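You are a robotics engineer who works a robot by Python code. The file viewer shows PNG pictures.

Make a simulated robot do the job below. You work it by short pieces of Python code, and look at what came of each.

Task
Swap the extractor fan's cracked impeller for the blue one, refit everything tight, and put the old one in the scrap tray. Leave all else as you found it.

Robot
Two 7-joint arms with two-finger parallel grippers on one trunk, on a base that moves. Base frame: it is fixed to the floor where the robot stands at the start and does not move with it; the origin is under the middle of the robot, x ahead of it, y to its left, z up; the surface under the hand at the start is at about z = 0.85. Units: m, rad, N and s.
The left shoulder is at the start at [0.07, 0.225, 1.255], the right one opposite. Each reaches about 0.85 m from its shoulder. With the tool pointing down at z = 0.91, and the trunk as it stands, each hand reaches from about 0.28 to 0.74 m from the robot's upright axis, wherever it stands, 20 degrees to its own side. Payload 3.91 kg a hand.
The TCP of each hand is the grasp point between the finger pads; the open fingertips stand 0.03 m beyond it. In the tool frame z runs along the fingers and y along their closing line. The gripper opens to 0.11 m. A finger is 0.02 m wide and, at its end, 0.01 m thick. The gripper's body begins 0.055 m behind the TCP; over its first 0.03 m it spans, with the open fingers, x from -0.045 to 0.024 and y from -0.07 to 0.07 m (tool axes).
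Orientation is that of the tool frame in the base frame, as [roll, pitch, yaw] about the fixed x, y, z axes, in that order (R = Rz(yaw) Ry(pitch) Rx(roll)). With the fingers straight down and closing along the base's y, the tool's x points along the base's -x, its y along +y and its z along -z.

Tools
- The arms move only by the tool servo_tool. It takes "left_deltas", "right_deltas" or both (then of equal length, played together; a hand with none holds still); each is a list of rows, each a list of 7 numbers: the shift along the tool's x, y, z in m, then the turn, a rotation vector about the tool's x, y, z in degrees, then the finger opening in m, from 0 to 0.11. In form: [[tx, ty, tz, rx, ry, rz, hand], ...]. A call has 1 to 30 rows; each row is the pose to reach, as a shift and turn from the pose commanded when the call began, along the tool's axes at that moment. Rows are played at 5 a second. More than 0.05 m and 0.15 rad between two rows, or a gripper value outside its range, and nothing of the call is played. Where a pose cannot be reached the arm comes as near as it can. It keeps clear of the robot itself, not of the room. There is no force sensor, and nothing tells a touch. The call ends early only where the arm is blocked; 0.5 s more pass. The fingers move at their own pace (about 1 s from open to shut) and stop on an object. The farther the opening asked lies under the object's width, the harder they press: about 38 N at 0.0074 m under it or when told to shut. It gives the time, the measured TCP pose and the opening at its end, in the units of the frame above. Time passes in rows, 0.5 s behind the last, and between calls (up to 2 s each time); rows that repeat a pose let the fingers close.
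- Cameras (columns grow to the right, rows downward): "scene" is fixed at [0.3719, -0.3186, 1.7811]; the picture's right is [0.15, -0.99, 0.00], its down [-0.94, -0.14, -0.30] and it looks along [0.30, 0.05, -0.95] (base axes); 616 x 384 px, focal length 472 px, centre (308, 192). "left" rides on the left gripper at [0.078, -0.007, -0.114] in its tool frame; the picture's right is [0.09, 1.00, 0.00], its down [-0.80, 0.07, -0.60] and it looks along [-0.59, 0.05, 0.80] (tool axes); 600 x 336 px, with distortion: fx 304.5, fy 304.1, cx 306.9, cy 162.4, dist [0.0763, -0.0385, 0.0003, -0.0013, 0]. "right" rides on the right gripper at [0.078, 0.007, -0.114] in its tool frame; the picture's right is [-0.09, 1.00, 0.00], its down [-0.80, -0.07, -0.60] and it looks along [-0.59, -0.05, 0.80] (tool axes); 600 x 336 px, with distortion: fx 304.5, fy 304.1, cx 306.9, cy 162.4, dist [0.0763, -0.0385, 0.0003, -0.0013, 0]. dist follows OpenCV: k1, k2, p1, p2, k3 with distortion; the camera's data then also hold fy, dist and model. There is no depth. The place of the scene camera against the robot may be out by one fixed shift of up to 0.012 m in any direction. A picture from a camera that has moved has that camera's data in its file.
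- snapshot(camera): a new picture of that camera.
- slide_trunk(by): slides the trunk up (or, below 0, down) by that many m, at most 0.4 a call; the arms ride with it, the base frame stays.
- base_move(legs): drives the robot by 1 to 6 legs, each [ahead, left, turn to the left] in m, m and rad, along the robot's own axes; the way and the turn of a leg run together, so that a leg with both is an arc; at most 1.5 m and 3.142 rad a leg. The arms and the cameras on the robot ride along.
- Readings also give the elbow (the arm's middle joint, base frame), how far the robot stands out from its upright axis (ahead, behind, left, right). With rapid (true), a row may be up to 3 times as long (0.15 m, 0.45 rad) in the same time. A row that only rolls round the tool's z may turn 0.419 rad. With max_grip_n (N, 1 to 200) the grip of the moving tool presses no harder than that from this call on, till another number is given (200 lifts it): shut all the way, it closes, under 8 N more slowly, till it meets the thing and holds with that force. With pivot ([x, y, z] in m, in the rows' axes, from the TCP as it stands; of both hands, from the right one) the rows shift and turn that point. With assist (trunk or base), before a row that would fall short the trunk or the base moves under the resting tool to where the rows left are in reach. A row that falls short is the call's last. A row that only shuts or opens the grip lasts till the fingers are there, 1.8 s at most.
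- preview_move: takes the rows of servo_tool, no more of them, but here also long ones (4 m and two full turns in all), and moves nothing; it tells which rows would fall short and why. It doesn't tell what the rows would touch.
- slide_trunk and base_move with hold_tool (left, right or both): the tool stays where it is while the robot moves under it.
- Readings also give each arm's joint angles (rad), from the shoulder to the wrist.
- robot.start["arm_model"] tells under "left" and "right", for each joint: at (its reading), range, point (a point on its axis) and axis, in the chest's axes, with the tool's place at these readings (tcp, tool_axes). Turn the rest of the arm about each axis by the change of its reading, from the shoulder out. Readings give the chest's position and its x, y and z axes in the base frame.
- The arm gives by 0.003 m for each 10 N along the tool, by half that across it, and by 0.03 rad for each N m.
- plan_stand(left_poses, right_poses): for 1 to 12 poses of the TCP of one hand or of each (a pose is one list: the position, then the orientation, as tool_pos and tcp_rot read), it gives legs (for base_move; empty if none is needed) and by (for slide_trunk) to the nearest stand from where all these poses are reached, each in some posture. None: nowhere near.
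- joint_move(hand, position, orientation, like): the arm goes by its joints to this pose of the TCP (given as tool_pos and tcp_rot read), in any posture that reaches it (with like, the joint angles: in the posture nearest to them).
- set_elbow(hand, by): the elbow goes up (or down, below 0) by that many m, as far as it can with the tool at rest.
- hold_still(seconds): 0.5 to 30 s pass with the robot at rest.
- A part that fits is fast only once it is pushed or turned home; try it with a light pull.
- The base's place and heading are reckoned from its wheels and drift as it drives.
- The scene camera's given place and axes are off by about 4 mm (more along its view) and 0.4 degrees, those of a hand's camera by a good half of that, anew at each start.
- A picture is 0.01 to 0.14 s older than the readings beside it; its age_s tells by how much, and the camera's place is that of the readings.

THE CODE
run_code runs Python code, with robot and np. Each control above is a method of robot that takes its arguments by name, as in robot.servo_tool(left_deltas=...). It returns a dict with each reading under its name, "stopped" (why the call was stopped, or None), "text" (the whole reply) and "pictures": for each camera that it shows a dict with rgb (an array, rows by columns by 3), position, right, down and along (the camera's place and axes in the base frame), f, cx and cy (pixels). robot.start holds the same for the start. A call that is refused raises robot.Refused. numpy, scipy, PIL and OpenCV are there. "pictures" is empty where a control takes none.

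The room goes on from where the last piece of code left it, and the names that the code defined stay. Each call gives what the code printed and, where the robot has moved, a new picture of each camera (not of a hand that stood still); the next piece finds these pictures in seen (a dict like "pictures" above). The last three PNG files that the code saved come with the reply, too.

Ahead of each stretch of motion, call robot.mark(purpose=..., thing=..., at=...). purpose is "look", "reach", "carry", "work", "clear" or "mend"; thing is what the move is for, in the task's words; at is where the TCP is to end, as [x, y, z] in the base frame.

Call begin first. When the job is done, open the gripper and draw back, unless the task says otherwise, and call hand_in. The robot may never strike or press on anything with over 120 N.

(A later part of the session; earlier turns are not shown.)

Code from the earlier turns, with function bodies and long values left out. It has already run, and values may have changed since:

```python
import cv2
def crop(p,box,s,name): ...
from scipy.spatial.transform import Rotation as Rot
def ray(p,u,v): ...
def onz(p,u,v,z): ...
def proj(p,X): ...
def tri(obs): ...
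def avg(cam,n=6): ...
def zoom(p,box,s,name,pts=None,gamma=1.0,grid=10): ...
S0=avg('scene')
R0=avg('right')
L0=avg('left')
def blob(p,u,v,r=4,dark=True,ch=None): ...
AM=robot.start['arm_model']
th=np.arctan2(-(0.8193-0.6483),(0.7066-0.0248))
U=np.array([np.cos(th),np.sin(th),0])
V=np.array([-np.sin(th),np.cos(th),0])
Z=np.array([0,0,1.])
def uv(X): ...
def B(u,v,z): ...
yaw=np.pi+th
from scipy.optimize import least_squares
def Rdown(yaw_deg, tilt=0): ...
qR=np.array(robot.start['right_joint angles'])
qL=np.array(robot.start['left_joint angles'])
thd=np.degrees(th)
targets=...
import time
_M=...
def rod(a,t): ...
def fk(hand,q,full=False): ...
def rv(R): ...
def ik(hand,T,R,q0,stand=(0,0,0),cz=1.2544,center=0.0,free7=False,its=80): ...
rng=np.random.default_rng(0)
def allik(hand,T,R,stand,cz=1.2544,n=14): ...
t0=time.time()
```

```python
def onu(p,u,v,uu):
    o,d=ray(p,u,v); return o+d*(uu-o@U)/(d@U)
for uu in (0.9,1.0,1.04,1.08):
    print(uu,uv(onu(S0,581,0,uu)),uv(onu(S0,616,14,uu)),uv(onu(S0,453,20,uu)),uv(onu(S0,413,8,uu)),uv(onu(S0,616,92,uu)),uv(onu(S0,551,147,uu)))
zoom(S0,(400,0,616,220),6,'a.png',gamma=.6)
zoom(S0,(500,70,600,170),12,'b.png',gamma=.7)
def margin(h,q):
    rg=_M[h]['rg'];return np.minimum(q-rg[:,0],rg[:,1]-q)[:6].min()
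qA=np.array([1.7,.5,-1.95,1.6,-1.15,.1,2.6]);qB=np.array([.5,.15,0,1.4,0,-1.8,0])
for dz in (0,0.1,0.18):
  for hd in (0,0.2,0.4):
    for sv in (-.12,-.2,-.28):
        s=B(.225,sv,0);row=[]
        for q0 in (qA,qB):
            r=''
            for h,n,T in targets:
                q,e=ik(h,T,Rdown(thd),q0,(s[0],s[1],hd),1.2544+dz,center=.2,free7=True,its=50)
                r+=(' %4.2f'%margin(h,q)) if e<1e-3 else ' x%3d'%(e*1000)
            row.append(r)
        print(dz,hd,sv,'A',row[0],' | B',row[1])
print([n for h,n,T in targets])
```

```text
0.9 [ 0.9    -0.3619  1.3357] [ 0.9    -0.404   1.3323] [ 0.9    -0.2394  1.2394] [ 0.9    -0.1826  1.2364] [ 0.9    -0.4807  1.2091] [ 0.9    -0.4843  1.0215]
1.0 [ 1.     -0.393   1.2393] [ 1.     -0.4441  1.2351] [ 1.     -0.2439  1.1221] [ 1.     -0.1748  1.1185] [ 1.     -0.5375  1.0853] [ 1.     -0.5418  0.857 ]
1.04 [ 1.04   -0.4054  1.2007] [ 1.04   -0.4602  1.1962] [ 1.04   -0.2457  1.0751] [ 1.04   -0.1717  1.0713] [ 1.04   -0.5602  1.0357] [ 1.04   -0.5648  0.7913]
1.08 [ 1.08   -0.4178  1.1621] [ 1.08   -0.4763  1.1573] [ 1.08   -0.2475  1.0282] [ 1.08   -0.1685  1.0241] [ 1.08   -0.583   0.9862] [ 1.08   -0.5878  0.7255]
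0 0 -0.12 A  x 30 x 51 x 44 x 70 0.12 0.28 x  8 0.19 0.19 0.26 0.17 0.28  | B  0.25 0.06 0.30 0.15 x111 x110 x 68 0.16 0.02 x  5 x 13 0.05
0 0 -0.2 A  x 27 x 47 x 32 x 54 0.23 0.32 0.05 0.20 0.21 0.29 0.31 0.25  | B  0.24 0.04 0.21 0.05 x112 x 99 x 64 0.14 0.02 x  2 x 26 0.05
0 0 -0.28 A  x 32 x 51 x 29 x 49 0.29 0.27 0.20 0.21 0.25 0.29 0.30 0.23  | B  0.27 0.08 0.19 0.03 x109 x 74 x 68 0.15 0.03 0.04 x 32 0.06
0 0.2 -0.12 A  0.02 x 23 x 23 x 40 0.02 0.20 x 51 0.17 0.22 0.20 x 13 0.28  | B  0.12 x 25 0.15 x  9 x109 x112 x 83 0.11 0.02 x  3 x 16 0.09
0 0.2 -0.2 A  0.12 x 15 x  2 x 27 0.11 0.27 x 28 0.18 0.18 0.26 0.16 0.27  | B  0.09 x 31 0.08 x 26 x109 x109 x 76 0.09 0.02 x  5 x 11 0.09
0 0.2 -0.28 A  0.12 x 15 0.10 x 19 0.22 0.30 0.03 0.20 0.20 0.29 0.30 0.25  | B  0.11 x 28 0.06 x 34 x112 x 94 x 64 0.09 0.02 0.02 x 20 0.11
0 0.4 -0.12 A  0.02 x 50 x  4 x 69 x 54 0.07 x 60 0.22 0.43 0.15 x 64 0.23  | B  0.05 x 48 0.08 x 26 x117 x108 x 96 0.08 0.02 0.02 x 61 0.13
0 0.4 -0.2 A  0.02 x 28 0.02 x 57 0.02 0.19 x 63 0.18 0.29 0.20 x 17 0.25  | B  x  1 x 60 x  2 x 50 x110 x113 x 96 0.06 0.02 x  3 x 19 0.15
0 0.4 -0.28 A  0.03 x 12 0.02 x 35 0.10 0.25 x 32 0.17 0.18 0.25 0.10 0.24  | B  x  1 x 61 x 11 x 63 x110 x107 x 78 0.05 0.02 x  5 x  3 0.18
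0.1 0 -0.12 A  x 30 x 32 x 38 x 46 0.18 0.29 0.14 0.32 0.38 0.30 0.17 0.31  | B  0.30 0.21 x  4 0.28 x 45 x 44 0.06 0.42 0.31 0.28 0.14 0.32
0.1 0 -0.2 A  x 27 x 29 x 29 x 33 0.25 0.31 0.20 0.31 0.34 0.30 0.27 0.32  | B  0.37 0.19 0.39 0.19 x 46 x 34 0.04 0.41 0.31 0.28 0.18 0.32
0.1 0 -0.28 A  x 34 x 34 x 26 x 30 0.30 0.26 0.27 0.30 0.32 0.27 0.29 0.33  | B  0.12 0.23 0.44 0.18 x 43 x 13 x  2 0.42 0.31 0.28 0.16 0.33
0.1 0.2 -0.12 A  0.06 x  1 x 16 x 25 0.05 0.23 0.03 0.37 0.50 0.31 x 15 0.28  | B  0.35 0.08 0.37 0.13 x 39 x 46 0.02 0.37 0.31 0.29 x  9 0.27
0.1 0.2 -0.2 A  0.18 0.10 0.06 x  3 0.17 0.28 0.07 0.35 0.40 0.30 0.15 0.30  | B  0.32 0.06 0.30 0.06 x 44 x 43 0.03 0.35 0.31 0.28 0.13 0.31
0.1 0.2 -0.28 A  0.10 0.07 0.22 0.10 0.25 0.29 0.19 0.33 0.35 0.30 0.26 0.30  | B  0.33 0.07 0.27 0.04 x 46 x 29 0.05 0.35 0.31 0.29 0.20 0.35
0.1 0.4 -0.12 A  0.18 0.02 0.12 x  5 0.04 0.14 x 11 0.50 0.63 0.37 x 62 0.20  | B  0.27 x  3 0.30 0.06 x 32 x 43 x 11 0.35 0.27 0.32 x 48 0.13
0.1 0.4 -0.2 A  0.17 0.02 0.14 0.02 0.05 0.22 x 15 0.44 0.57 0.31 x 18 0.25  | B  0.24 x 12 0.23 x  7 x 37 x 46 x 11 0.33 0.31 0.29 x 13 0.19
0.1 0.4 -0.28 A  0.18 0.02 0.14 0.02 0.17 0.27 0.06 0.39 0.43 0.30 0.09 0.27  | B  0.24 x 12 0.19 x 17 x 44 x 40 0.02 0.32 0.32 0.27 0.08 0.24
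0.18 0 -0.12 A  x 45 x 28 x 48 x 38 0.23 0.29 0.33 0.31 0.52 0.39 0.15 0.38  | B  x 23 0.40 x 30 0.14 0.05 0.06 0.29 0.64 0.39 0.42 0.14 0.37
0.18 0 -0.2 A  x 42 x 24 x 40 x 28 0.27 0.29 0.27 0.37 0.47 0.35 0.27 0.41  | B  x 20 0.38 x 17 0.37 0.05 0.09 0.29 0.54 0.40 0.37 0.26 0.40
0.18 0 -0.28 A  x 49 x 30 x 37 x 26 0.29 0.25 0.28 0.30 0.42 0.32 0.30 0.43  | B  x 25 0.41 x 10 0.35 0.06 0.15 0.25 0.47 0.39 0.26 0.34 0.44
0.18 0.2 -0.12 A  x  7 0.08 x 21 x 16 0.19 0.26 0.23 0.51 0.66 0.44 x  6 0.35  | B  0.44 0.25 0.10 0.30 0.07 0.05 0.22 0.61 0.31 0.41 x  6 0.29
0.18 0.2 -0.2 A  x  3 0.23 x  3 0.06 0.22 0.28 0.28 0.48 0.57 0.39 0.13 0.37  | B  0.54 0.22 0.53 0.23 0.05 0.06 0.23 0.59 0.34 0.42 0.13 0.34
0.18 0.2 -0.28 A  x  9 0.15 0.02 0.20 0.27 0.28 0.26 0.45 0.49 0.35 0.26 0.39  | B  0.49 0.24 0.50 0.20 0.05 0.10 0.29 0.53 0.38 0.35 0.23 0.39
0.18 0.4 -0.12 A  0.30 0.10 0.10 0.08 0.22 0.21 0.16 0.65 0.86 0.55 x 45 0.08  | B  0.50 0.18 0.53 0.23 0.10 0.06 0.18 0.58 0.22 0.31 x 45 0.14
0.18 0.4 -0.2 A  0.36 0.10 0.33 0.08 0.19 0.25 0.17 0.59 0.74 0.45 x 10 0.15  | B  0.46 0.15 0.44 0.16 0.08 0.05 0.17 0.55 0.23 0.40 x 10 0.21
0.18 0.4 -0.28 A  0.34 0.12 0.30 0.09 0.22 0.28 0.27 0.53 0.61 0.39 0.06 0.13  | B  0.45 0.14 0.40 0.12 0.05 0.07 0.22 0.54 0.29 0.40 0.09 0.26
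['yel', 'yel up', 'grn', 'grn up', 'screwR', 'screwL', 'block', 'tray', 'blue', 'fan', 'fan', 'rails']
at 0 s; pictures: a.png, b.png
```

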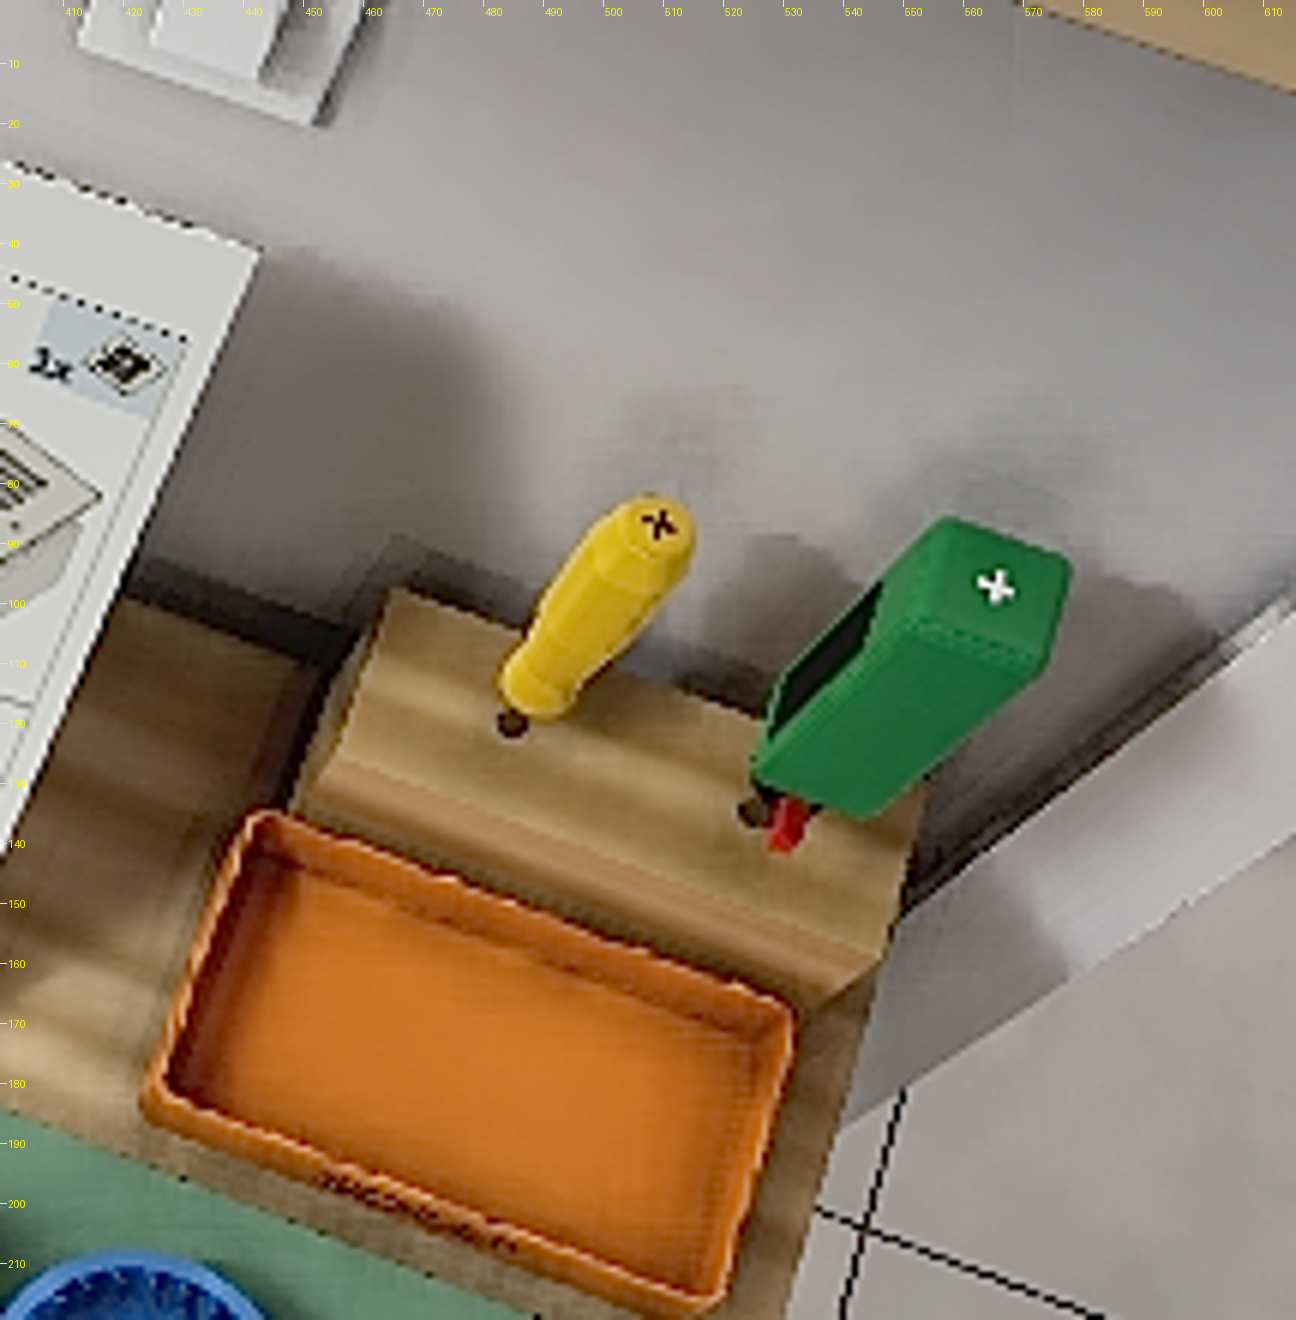

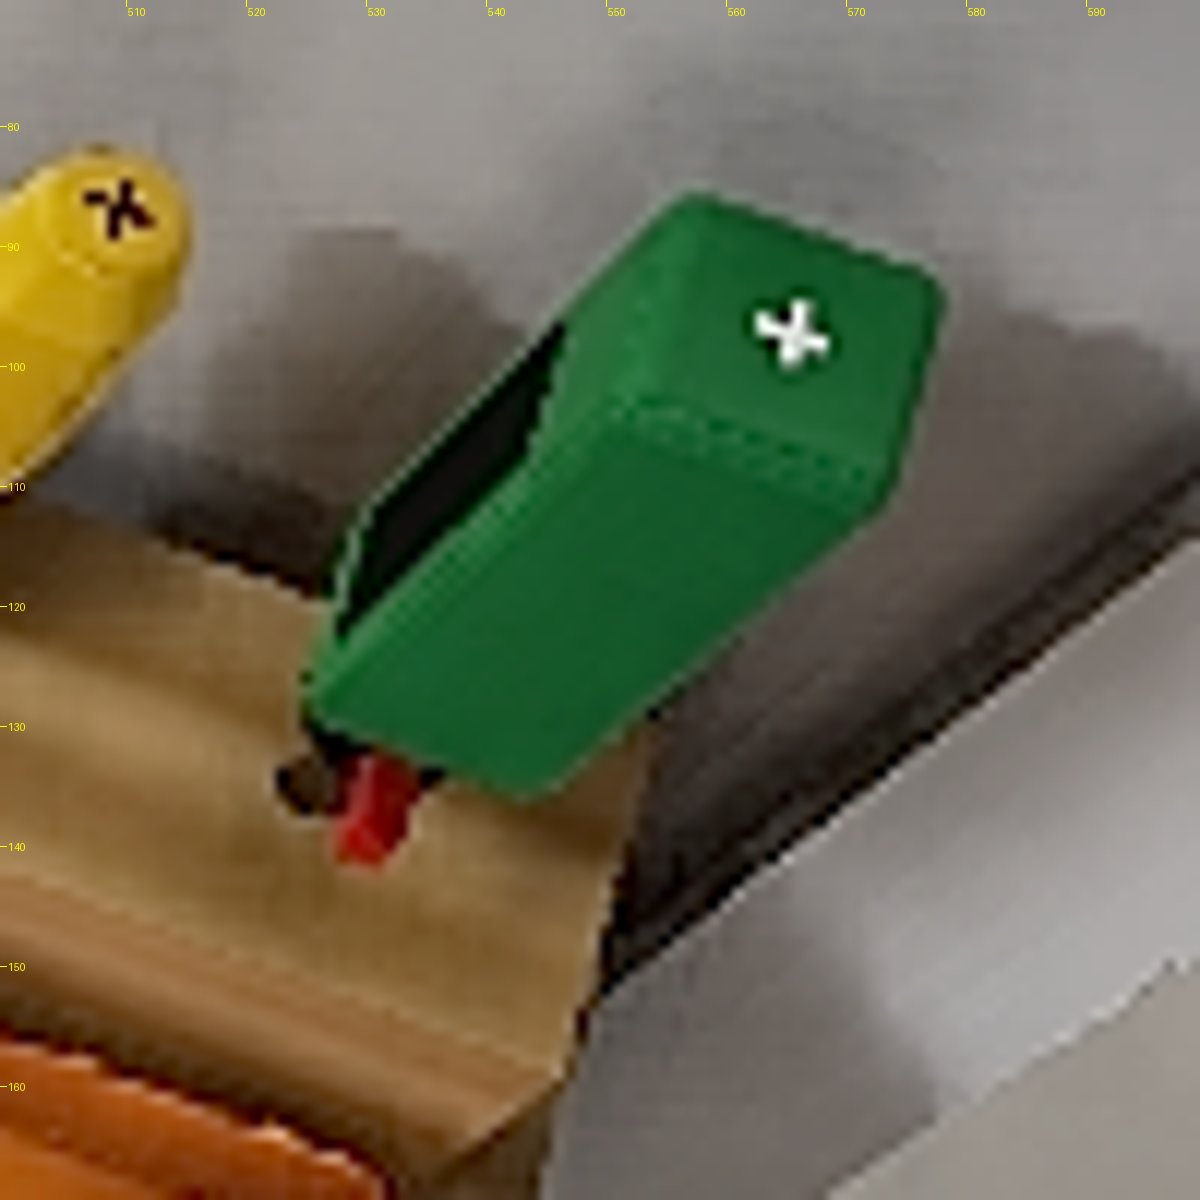

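```python
zoom(S0,(130,130,400,320),5,'a.png',gamma=.9)
cor=[[('S',361.49,291.55),('R',355.01,93.15)],[('S',381.03,299.93),('R',324.68,88.61)],[('S',348.57,233.72),('R',394.33,178.64)],[('S',423.73,232.36),('R',286.54,184.97)],
 [('S',145.6,222.5),('L',322.5,157.5)],[('S',256.5,244),('R',543,137.5)],[('S',225,224.5),('L',209.5,165),('R',563,133)],[('S',185.5,207.5),('L',269.5,179.5)]]
def adj(p,x):
    q=dict(p);R=Rot.from_rotvec(x[3:]).as_matrix();q['position']=p['position']+x[:3]
    for k in('right','down','along'):q[k]=R@p[k]
    return q
def res(x):
    cams={'S':adj(S0,x[:6]),'R':adj(R0,x[6:12]),'L':adj(L0,x[12:18])};r=[]
    for c in cor:
        X,_=tri([(cams[k],u,v) for k,u,v in c])
        for k,u,v in c:r+=list((proj(cams[k],X)-[u,v])/.5)
    X,_=tri([(cams[k],u,v) for k,u,v in cor[4]]);r.append((X[2]-.853)/.005)
    return np.r_[r,x[:3]/.008,x[3:6]/.005,x[6:9]/.002,x[9:12]/.003,x[12:15]/.002,x[15:18]/.003]
s=least_squares(res,np.zeros(18));print(s.x,s.cost);xS=s.x[:6]
cams={'S':adj(S0,s.x[:6]),'R':adj(R0,s.x[6:12]),'L':adj(L0,s.x[12:18])}
for c in cor: print(uv(tri([(cams[k],u,v) for k,u,v in c])[0]))
Sc=cams['S']
for n,p,u,v in [('FL S',Sc,138,222.5),('FL L',L0,335,153),('FR R',R0,134.5,13)]: print(n,uv(onz(p,u,v,.85)))
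stand=np.r_[B(.225,-.27,0)[:2],.2];print(stand)
Rb=rod(Z,.2)
Tl=B(.80,-.45,1.24);Rl=Rdown(thd,60)
Trel=Rb.T@(Tl-np.r_[stand[:2],0]);Rrel=Rb.T@Rl
print(Trel,Rot.from_matrix(Rrel).as_euler('xyz'))
q,e=ik('right',Tl,Rl,qA,stand,1.3544,center=.2);print(q,e)
print(allik('right',Tl,Rl,stand,1.3544))
for T,t in [(B(.85,-.44,1.15),25),(B(.98,-.43,1.13),0),(B(.98,-.43,1.02),0)]:
    q,e=ik('right',T,Rdown(thd,t),q,stand,1.3544,center=.2);print(q,e)
```

```text
[ 0.005  -0.0064  0.0085 -0.0023 -0.0021  0.0024  0.0005  0.0013  0.0001  0.0014 -0.0006 -0.0006 -0.0009 -0.0009 -0.0003 -0.0005  0.0008 -0.001 ] 2.697216757256211
[ 0.5714 -0.2843  0.8695]
[ 0.571  -0.3242  0.8705]
[ 0.6516 -0.2204  0.9341]
[ 0.7217 -0.3542  0.8906]
[0.532  0.1712 0.8509]
[ 0.5683 -0.0706  0.9302]
[0.5895 0.0168 0.8636]
[0.5904 0.1067 0.8612]
FL S [0.526  0.1858 0.85  ]
FL L [0.52   0.1878 0.85  ]
FR R [ 0.526  -0.5545  0.85  ]
[ 0.1526 -0.3166  0.2   ]
[ 0.4412 -0.4103  1.24  ] [3.1416 1.0472 2.6959]
[ 1.4556  1.781  -1.269   2.4656 -1.1322 -0.7591  2.5158] 1.5083071117229624e-06
([array([ 0.6349,  1.9467, -0.5818,  2.478 , -0.9152, -0.6977,  2.6125]), array([ 1.3027,  1.7913, -1.1328,  2.4673, -1.1052, -0.7509,  2.5273]), array([ 2.6829, -0.3814,  2.4295,  2.4933,  0.4697, -0.6092, -2.9653]), array([ 0.1586, -0.1927,  0.6668,  2.4933, -0.5238, -1.4782,  0.2047])], np.float64(8.292192972304841e-07))
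[ 1.7154  1.3878 -1.6047  1.9006 -1.409  -0.2913  2.4958] 1.4890041503162807e-06
[ 1.7823  0.4919 -2.4391  0.4606 -1.3835  0.7679  1.9747] 6.175727266598697e-06
[ 1.5357  0.476  -2.3334  0.3648 -1.2006  0.7027  2.0532] 7.452079422856663e-06
at 0 s; pictures: a.png
```

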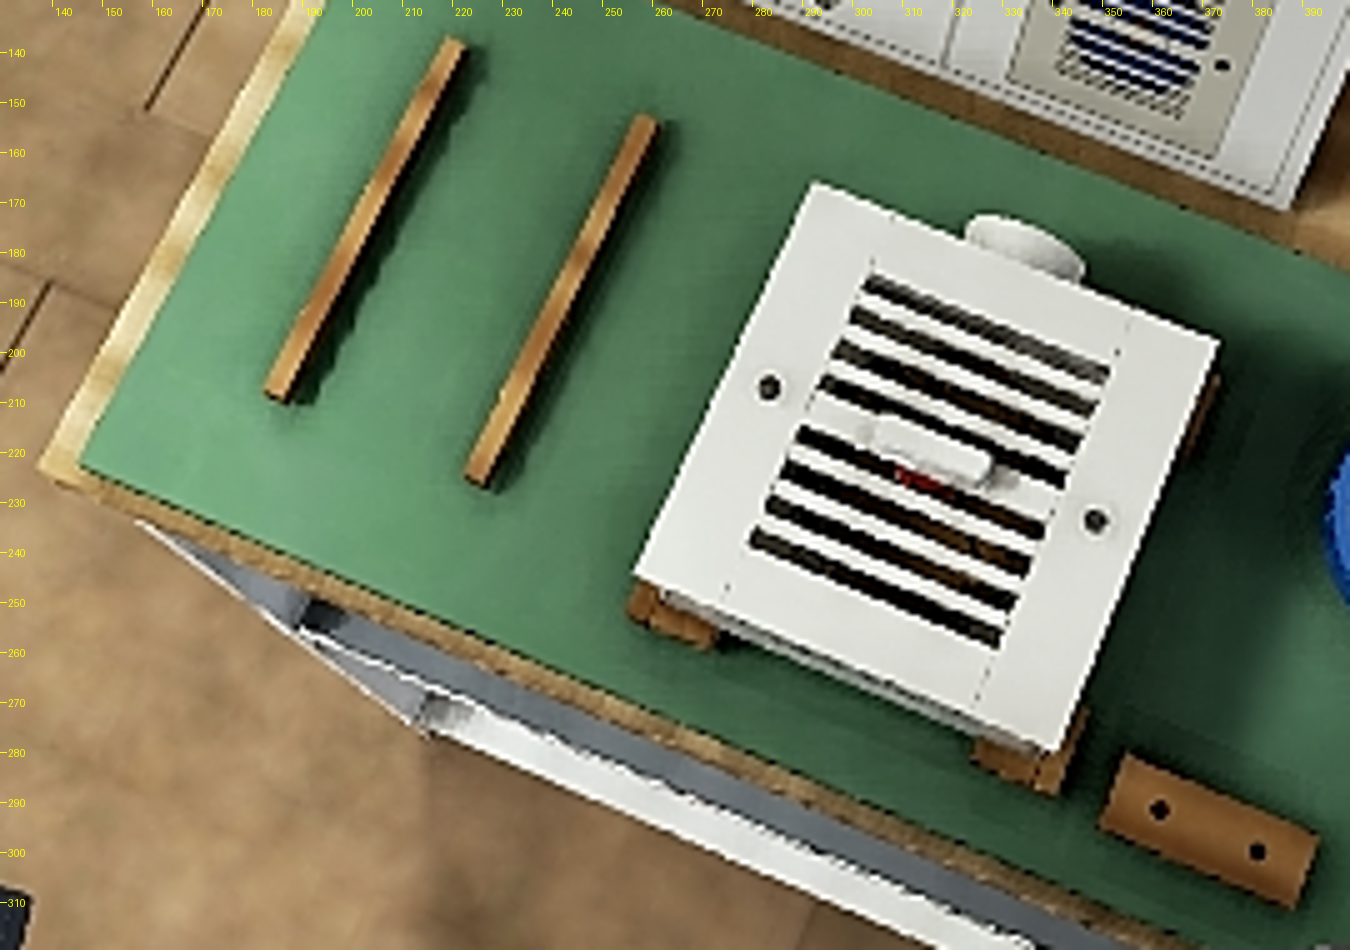

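```python
for z in (0,0.05,0.1): print(z,uv(onz(Sc,214,276,z)),uv(onz(L0,315,25,z)))
print(*tri([(Sc,214,276),(L0,315,25)]),uv(tri([(Sc,214,276),(L0,315,25)])[0]),uv(tri([(Sc,190,256),(L0,317,68)])[0]))
last=robot.start
def upd(r):
    global last
    if 'right_tool_pos' in r: last={**last,**r}
    return r
def pose(h,r=None):
    r=r or last
    return np.array(r[h+'_tool_pos'],float),Rot.from_euler('xyz',r[h+'_tcp_rot']).as_matrix()
CMD={h:pose(h) for h in('left','right')};GR={'left':.11,'right':.11}
def eul(R): return [float(x) for x in Rot.from_matrix(R).as_euler('xyz')]
def yawof(R): 
    return np.degrees(np.arctan2(-R[1,0],-R[0,0]))
def show(h):
    T,R=pose(h);print(h,'uvz',uv(T),'yaw-b %.2f'%(yawof(R)-thd),'zaxis',uv(R[:,2]),'open',last[h+'_opening'],'q',np.round(last[h+'_joint angles'],2),'| cmd err',np.round(uv(T-CMD[h][0])*1000,1),np.round(np.degrees(uv(rv(R@CMD[h][1].T))),2))
def mark(p,t,at): robot.mark(purpose=p,thing=t,at=[float(x) for x in at])
stand=np.r_[B(.238,-.27,0)[:2],.2]
Tl=B(.84,-.45,1.25);Rl=Rdown(thd,55)
Trel=Rb.T@(Tl-np.r_[stand[:2],0]);Rrel=Rb.T@Rl
ql,e=ik('right',Tl,Rl,[1.7,1.55,-1.5,2.3,-1.2,-.6,2.5],stand,1.3544);print(ql,e,Trel)
for a in np.linspace(0,1,9):
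    t,r,p,_=fk('right',qR+a*(ql-qR),True);print(round(a,2),t+[0,0,1.3544],r[:,2],p[3]+[0,0,1.3544])
```

```text
0 [0.5287 0.1912 0.    ] [0.5354 0.1816 0.    ]
0.05 [0.5264 0.1796 0.05  ] [0.5254 0.1768 0.05  ]
0.1 [0.524 0.168 0.1  ] [0.5154 0.172  0.1   ]
[0.5526 0.0442 0.0554] [0.0013 0.0013] [0.5253 0.1773 0.0554] [0.5323 0.1734 0.4636]
[ 1.7468  1.6639 -1.4557  2.3218 -1.2943 -0.6474  2.5239] 7.62213775531612e-07 [ 0.4656 -0.4219  1.25  ]
0.0 [ 0.3865 -0.4673  1.2286] [ 0.0051 -0.0023 -1.    ] [ 0.0933 -0.4772  1.5128]
0.12 [ 0.3737 -0.4962  1.2239] [ 0.0889 -0.0779 -0.993 ] [ 0.0606 -0.4877  1.4971]
0.25 [ 0.3673 -0.5125  1.2145] [ 0.1681 -0.1391 -0.9759] [ 0.0357 -0.4969  1.4748]
0.38 [ 0.3695 -0.5169  1.204 ] [ 0.2488 -0.1896 -0.9498] [ 0.0199 -0.5047  1.4487]
0.5 [ 0.3804 -0.5107  1.1966] [ 0.3355 -0.2326 -0.9129] [ 0.0134 -0.5111  1.4218]
0.62 [ 0.3985 -0.4958  1.1958] [ 0.4303 -0.2704 -0.8612] [ 0.0157 -0.5161  1.397 ]
0.75 [ 0.4207 -0.4743  1.204 ] [ 0.5323 -0.3037 -0.7902] [ 0.0252 -0.5198  1.3767]
0.88 [ 0.4431 -0.4483  1.2223] [ 0.6376 -0.3318 -0.6953] [ 0.0399 -0.5221  1.3629]
1.0 [ 0.4622 -0.4199  1.25  ] [ 0.7391 -0.3532 -0.5736] [ 0.0574 -0.5232  1.3566]
at 0 s; pictures: none, as the robot has not moved
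```

```python
mark('reach','screwdriver',Trel)
r=upd(robot.slide_trunk(by=0.1));print(r['text'])
r=upd(robot.joint_move(hand='right',position=[float(x) for x in Trel],orientation=eul(Rrel),like=[float(x) for x in ql]));print(r['text'])
R1=avg('right',4)
zoom(R1,(0,0,600,336),2.5,'a.png',grid=20,gamma=.8)
```

```text
time_s: 1.8
left_tool_pos: [0.377, -0.0028, 1.2056]
left_tcp_rot: [3.139, -0.004, 3.141]
left_opening: 0.1101
left_joint angles: [2.21, 0.26, -1.808, 1.957, -1.269, 0.545, -3.005]
left_elbow: [0.3104, 0.2816, 1.5245]
right_tool_pos: [0.396, -0.4722, 1.224]
right_tcp_rot: [3.139, -0.003, -3.141]
right_opening: 0.1099
right_joint angles: [-0.052, 2.128, 0.042, 1.806, -1.407, 0.534, 1.878]
right_elbow: [0.0979, -0.4777, 1.5102]
trunk travel left (down, up): [-0.85, 0.09]
robot x, y, heading: [-0.0004, 0.0007, 0.001]
stands out: [0.442, 0.265, 0.342, 0.556]
chest position: [0.0045, -0.0033, 1.3526]
chest axes: [[1.0, 0.0, -0.0037], [0.0, 1.0, 0.0021], [0.0037, -0.0021, 1.0]]
time_s: 5.8
left_tool_pos: [0.3751, -0.0025, 1.2083]
left_tcp_rot: [3.139, -0.002, 3.141]
left_opening: 0.1101
left_joint angles: [2.204, 0.26, -1.81, 1.96, -1.267, 0.538, -3.004]
left_elbow: [0.3111, 0.2805, 1.5261]
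right_tool_pos: [0.4665, -0.4241, 1.2484]
right_tcp_rot: [3.139, 0.956, 2.695]
right_opening: 0.1099
right_joint angles: [1.545, 1.674, -1.251, 2.337, -1.29, -0.637, 2.539]
right_elbow: [0.0577, -0.5237, 1.3629]
trunk travel left (down, up): [-0.85, 0.09]
robot x, y, heading: [-0.0004, 0.0007, 0.001]
stands out: [0.522, 0.265, 0.343, 0.597]
chest position: [0.0039, -0.0026, 1.3541]
chest axes: [[1.0, 0.0, -0.0031], [0.0, 1.0, 0.0019], [0.0031, -0.0019, 1.0]]
at 6 s; pictures: scene, right, left, a.png
```

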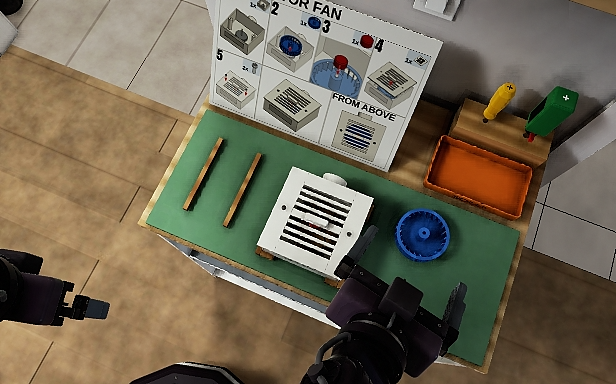

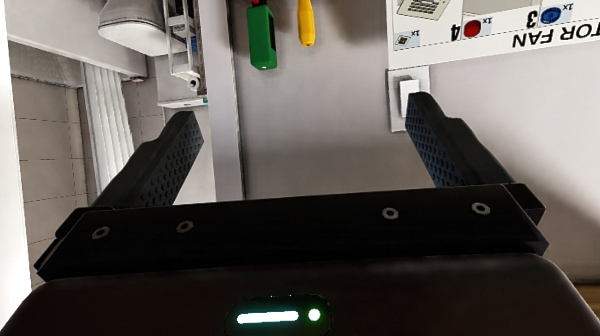

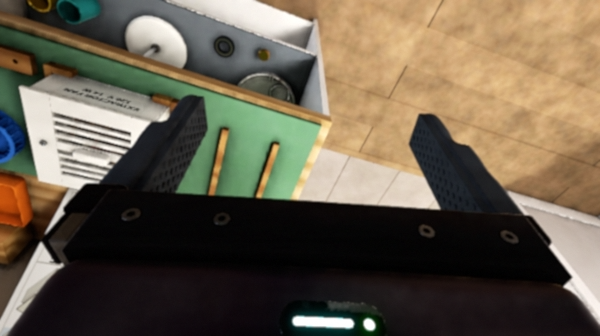

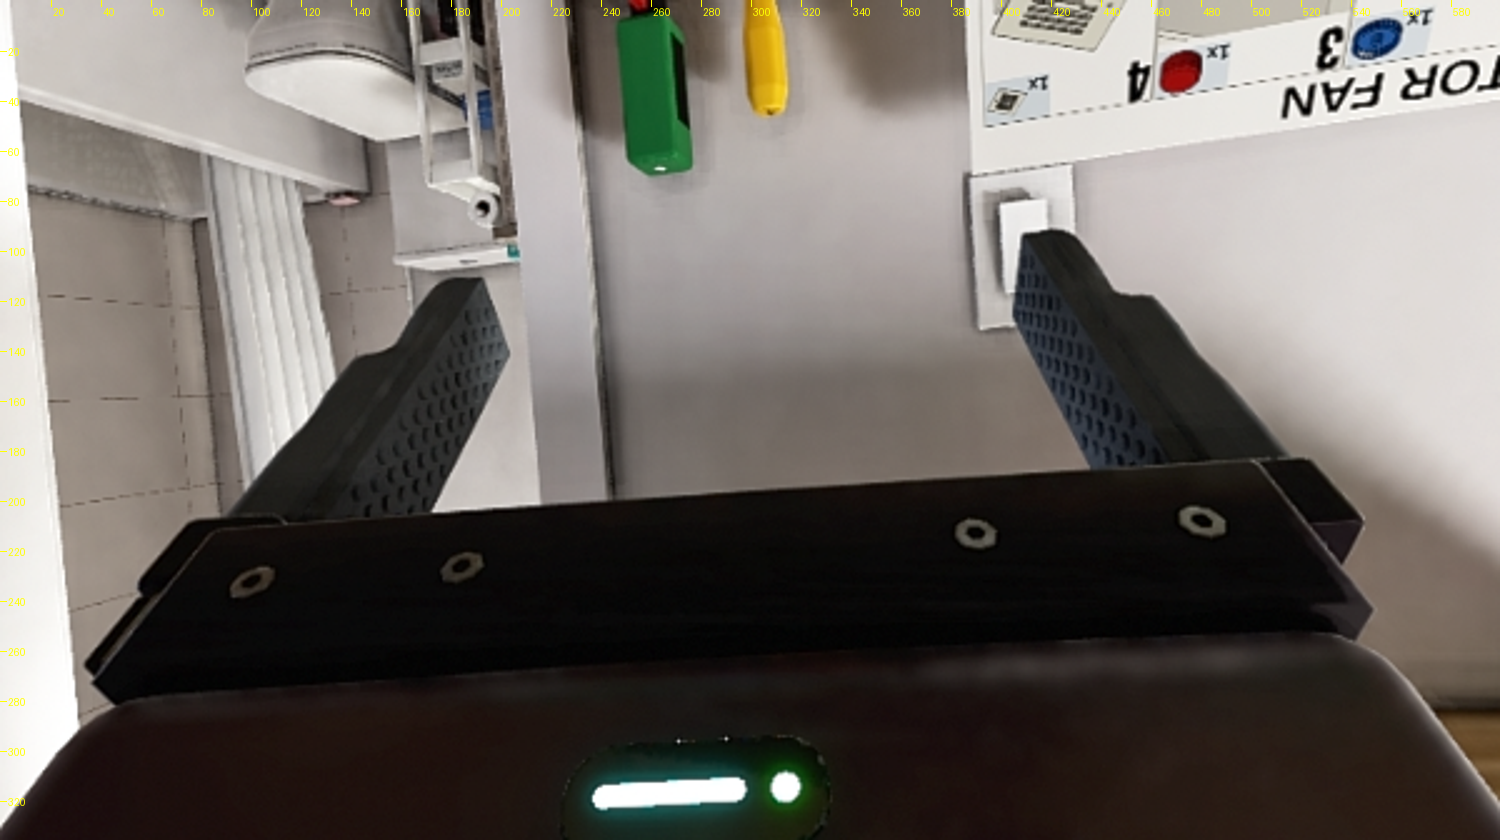

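```python
for n,a,b in [('sw LR',(453,20),(387,69)),('sw LL',(413,8),(429,66)),('green top',(565.5,97.3),(263.3,67)),('yel top',(509.5,86.8),(308,44.3)),('sheet TR',(443,41),(388.5,68))]:
    X,e=tri([(Sc,*a),(R1,*b)]);print(n,uv(X),e)
print(R1['position'],uv(R1['position']))
for uu in (1.04,1.06,1.08):
    print(uu,uv(onu(R1,595,283,uu)),uv(onu(R1,575,283,uu)),uv(onu(R1,300,196,uu)),uv(onu(R1,300,145,uu)))
for uu in (.7,.75,.8,.85,.9): print(uv(onu(Sc,616,15,uu)),uv(onu(Sc,568,0,uu)))
zoom(R1,(480,180,600,336),6,'a.png',gamma=.5)
zoom(R1,(220,0,340,90),10,'b.png',gamma=.7)
```

```text
sw LR [ 1.0412 -0.2513  1.0936] [0.001 0.001]
sw LL [ 1.0307 -0.1785  1.1019] [0.0007 0.0007]
green top [ 0.9832 -0.479   1.0723] [0.0034 0.0034]
yel top [ 0.9888 -0.3906  1.0413] [0.0018 0.0018]
sheet TR [ 0.9827 -0.2488  1.107 ] [0.0019 0.0019]
[ 0.3456 -0.3588  1.25  ] [ 0.4225 -0.2639  1.25  ]
1.04 [1.04   0.0538 1.4944] [1.04   0.0258 1.4954] [ 1.04   -0.4445  1.3333] [ 1.04   -0.4365  1.2258]
1.06 [1.06   0.0641 1.5023] [1.06   0.0352 1.5034] [ 1.06   -0.4504  1.336 ] [ 1.06   -0.4421  1.225 ]
1.08 [1.08   0.0744 1.5102] [1.08   0.0445 1.5113] [ 1.08   -0.4562  1.3387] [ 1.08   -0.4477  1.2242]
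[ 0.7    -0.3261  1.5424] [ 0.7    -0.2959  1.5418]
[ 0.75   -0.3461  1.494 ] [ 0.75   -0.31    1.4933]
[ 0.8    -0.3662  1.4455] [ 0.8    -0.3241  1.4448]
[ 0.85   -0.3863  1.3971] [ 0.85   -0.3383  1.3963]
[ 0.9    -0.4063  1.3487] [ 0.9    -0.3524  1.3477]
at 6 s; pictures: a.png, b.png
```

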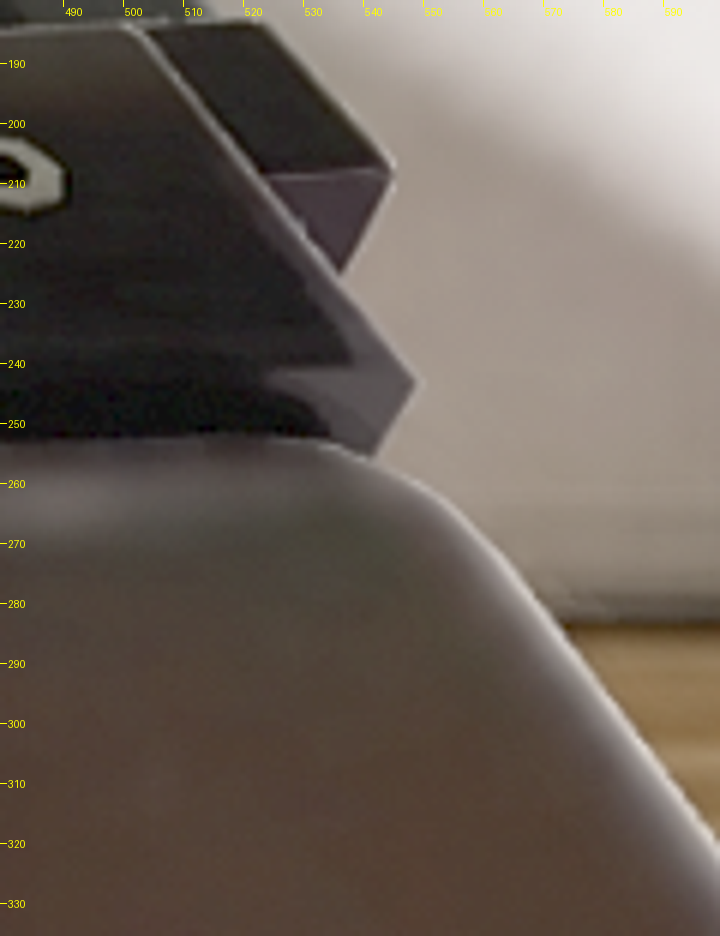

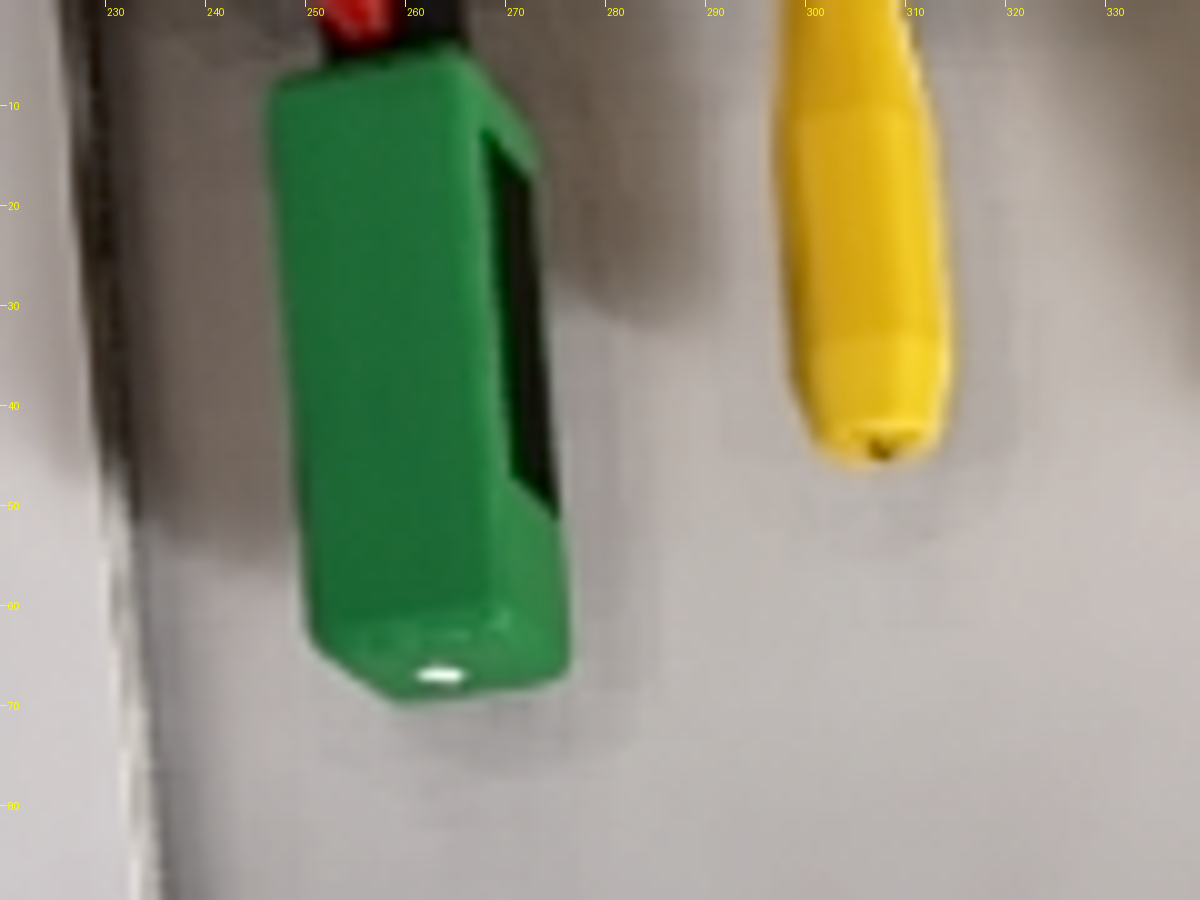

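```python
tg=B(.236,-.27,0)[:2]-np.array([-0.0004,0.0007]);a=.2
Vm=np.array([[np.sin(a)/a,-(1-np.cos(a))/a],[(1-np.cos(a))/a,np.sin(a)/a]])
leg=np.linalg.solve(Vm,tg);print(leg)
mark('reach','screwdriver',B(.84,-.45,1.25))
r=upd(robot.base_move(legs=[[float(leg[0]),float(leg[1]),a]]));print(r['text'])
CMD={h:pose(h) for h in('left','right')}
show('right');show('left')
print(uv(np.r_[last['robot x, y, heading'][:2],0]))
```

```text
[ 0.1311 -0.3353]
time_s: 8.5
left_tool_pos: [0.5309, -0.2501, 1.2071]
left_tcp_rot: [-3.14, 0.001, -2.948]
left_opening: 0.1101
left_joint angles: [2.206, 0.264, -1.81, 1.962, -1.267, 0.538, -3.004]
left_elbow: [0.4107, 0.0145, 1.5264]
right_tool_pos: [0.7016, -0.648, 1.2509]
right_tcp_rot: [-3.14, 0.959, 2.888]
right_opening: 0.1099
right_joint angles: [1.546, 1.669, -1.248, 2.337, -1.299, -0.637, 2.546]
right_elbow: [0.323, -0.8279, 1.3623]
trunk travel left (down, up): [-0.85, 0.09]
robot x, y, heading: [0.1646, -0.3247, 0.194]
stands out: [0.521, 0.265, 0.347, 0.594]
chest position: [0.1678, -0.3225, 1.3546]
chest axes: [[0.9817, 0.1905, -0.0023], [-0.1905, 0.9817, -0.0001], [0.0022, 0.0006, 1.0]]
right uvz [ 0.8382 -0.4579  1.2509] yaw-b -0.45 zaxis [ 0.8186 -0.008  -0.5743] open 0.1099 q [ 1.55  1.67 -1.25  2.34 -1.3  -0.64  2.55] | cmd err [0. 0. 0.] [0. 0. 0.]
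left uvz [ 0.5758 -0.1134  1.2071] yaw-b 25.17 zaxis [ 0.0016 -0.001  -1.    ] open 0.1101 q [ 2.21  0.26 -1.81  1.96 -1.27  0.54 -3.  ] | cmd err [0. 0. 0.] [0. 0. 0.]
[ 0.2386 -0.2749  0.    ]
at 9 s; pictures: scene, right, left
```

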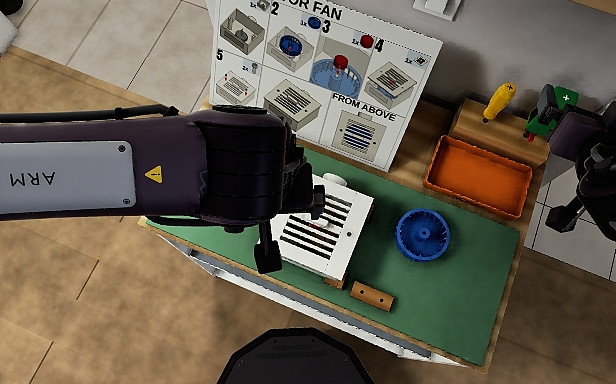

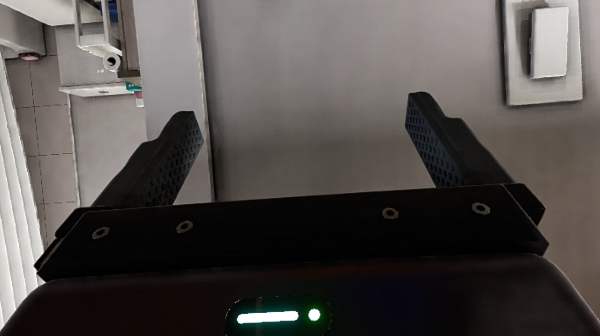

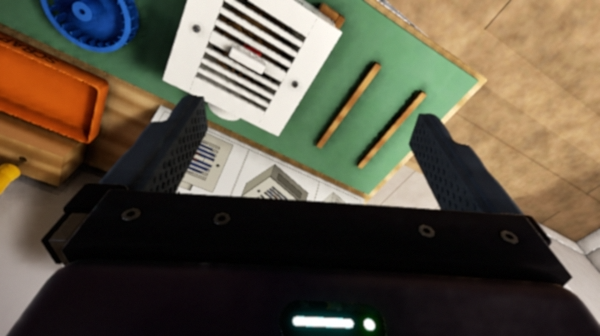

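```python
L2=avg('left',4);R2=avg('right',3);S2=avg('scene',3)
stand=np.array(last['robot x, y, heading']);CZ=1.3546
def Rh(yb,tilt=0): return Rdown(thd+yb,tilt)
def build(start,wps,v=0.035,w=0.12,n=None,blend=True):
    # start,(T,R,g) way points -> dense smooth list of (T,R,g)
    P=[start]+list(wps);d=[]
    for a,b in zip(P[:-1],P[1:]):
        d.append(max(np.linalg.norm(b[0]-a[0])/v,np.linalg.norm(rv(b[1]@a[1].T))/w,1e-6))
    c=np.r_[0,np.cumsum(d)];L=c[-1]
    need=max(1,int(np.ceil(L+(2 if L>1.5 else 0))))
    if n is None: return need
    t=np.arange(1,n+1)/n;ra=min(.5,2/n)
    s=np.where(t<ra,t*t/(2*ra),np.where(t>1-ra,1-ra-(1-t)**2/(2*ra),t-ra/2))/(1-ra)*L
    def at(x):
        x=min(max(x,0),L);i=min(np.searchsorted(c,x,side='right')-1,len(d)-1);f=(x-c[i])/d[i];a,b=P[i],P[i+1]
        return a[0]+f*(b[0]-a[0]),Rot.from_rotvec(f*rv(b[1]@a[1].T)).as_matrix()@a[1],a[2]+f*(b[2]-a[2])
    out=[]
    for x in s:
        T,R,g=at(x)
        if blend:
            h=min(.8,x,L-x)
            if h>1e-6: T=(at(x-h)[0]+2*T+at(x+h)[0])/4
        out.append((T,R,g))
    return out
def torows(base,seq):
    T0,R0_=base
    return [[float(x) for x in np.r_[R0_.T@(T-T0),np.degrees(Rot.from_matrix(R0_.T@R).as_rotvec()),min(.11,max(0,g))]] for T,R,g in seq]
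def go(right=None,left=None,v=0.035,w=0.12,ref='meas',preview=False,hold=0,quiet=False,blend=True,n=None,**kw):
    hs={h:x for h,x in(('right',right),('left',left)) if x}
    base={h:(pose(h) if ref=='meas' else CMD[h]) for h in hs};W={}
    for h,x in hs.items():
        W[h]=[];pT,pR,pg=*base[h],GR[h]
        for wp in x:
            wp=list(wp)+[None]*(3-len(wp))
            pT=pT if wp[0] is None else np.array(wp[0],float);pR=pR if wp[1] is None else wp[1];pg=pg if wp[2] is None else wp[2]
            W[h].append((pT,pR,pg))
    n=n or max(build((*base[h],GR[h]),W[h],v,w) for h in hs)
    seq={h:build((*base[h],GR[h]),W[h],v,w,n,blend) for h in hs}
    for h in hs: seq[h]+= [seq[h][-1]]*hold
    N=n+hold
    if preview:
        idx=np.unique(np.linspace(0,N-1,min(N,30)).round().astype(int))
        r=robot.preview_move(**{h+'_deltas':torows(base[h],[seq[h][i] for i in idx]) for h in hs});print(N,'rows;',r['text']);return seq
    for i in range(0,N,30):
        r=upd(robot.servo_tool(**{h+'_deltas':torows(base[h],seq[h][i:i+30]) for h in hs},**kw))
        for h in hs:
            e=seq[h][min(N,i+30)-1];base[h]=e[:2];CMD[h]=e[:2];GR[h]=e[2]
        if r['stopped']: print('STOPPED',r['stopped']);print(r['text']);break
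    if not quiet:
        print('t',r['time_s'],N,'rows')
        for h in hs: show(h)
    return r
Rlook=(B(.90,-.445,1.135),Rh(0,25))
cam=B(.51,.15,1.06);RL=Rh(-70,45);TL=cam-RL@np.array([.078,-.007,-.114]);print(uv(TL))
Lway=[(B(.57,-.04,1.18),Rh(110,0)),(B(.56,.01,1.13),Rh(200,10)),(TL,RL)]
seq=go(right=[Rlook],left=Lway,w=.14,preview=True)
q=np.array(last['left_joint angles'])
for T,R,g in seq['left'][::3]+seq['left'][-1:]:
    q,e=ik('left',T,R,q,stand,CZ);print(np.round(q,2),round(e,4))
```

```text
[0.563  0.0248 1.0345]
36 rows; left hand would fall short: row 20, 21, 22, 23, 24, 25, 26, 27, 28, 29, 30 (row 20: joint 3, 7 at its end (1 is at the shoulder); short by 0.004 m and 3.159 rad; another posture of the arm reaches the last pose; with assist the robot looks for a place from which the rows are in reach)
[ 2.2   0.27 -1.82  1.96 -1.26  0.53 -2.98] 0.0
[ 2.16  0.32 -1.82  1.97 -1.3   0.49 -2.65] 0.0
[ 2.12  0.39 -1.82  1.99 -1.34  0.45 -2.29] 0.0
[ 2.08  0.44 -1.81  2.   -1.37  0.41 -1.93] 0.0
[ 2.04  0.48 -1.82  1.98 -1.4   0.39 -1.57] 0.0
[ 2.    0.49 -1.83  1.95 -1.44  0.39 -1.21] 0.0
[ 1.97  0.51 -1.85  1.91 -1.45  0.4  -0.86] 0.0
[ 1.93  0.54 -1.87  1.88 -1.45  0.41 -0.51] 0.0
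[ 1.83  0.63 -1.85  1.83 -1.39  0.45 -0.24] 0.0
[ 1.71  0.77 -1.81  1.8  -1.28  0.48  0.02] 0.0
[ 1.55  0.92 -1.75  1.82 -1.11  0.48  0.31] 0.0
[ 1.38  1.07 -1.69  1.87 -0.88  0.44  0.61] 0.0
[ 1.32  1.11 -1.68  1.89 -0.8   0.41  0.72] 0.0
at 9 s; pictures: scene
```

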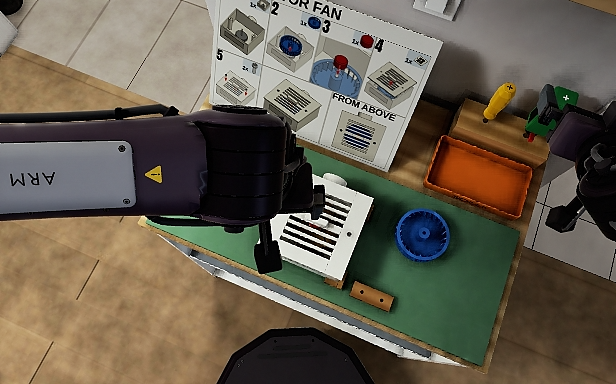

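```python
def torows(base,seq):
    T0,R0_=base;rows=[];pv=np.zeros(3)
    for T,R,g in seq:
        r=Rot.from_matrix(R0_.T@R).as_rotvec();a=np.linalg.norm(r)
        if a>1e-6:
            r=min([r/a*(a+2*np.pi*k) for k in(-1,0,1)],key=lambda c:np.linalg.norm(c-pv))
        pv=r;rows.append([float(x) for x in np.r_[R0_.T@(T-T0),np.degrees(r),min(.11,max(0,g))]])
    return rows
seq=go(right=[Rlook],left=Lway,w=.14,preview=True)
```

```text
36 rows; every row is in reach
at 9 s; pictures: scene
```

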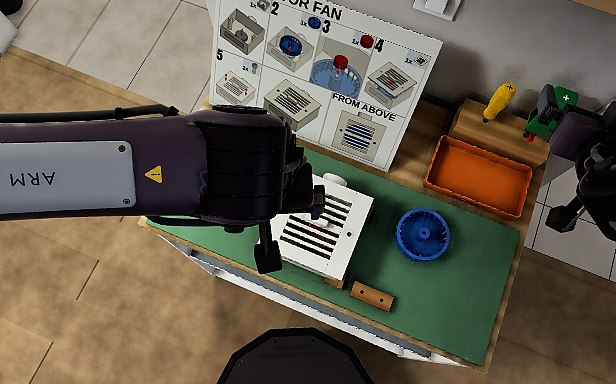

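```python
mark('reach','screwdriver',Rlook[0])
r=go(right=[Rlook],left=Lway,w=.14)
R3=avg('right');L3=avg('left');S3=avg('scene',3)
print(uv(np.array(last['right_elbow'])))
zoom(R3,(170,0,450,200),5,'a.png',gamma=.8)
zoom(L3,(100,0,520,200),3.5,'b.png',gamma=1)
```

```text
t 17.4 36 rows
right uvz [ 0.9017 -0.4457  1.1357] yaw-b 0.01 zaxis [ 0.4232 -0.0045 -0.906 ] open 0.1099 q [ 1.42  1.31 -1.31  1.75 -1.4  -0.35  2.39] | cmd err [ 1.7 -0.7  0.7] [-0.24 -0.04 -0.1 ]
left uvz [0.563  0.023  1.0361] yaw-b -69.89 zaxis [ 0.2366 -0.6683 -0.7052] open 0.1101 q [ 1.44  1.12 -1.82  1.92 -0.72  0.43  0.75] | cmd err [ 0.  -1.9  1.6] [-0.25  0.24 -0.2 ]
[ 0.6068 -0.6664  1.3451]
at 17 s; pictures: scene, right, left, a.png, b.png
```

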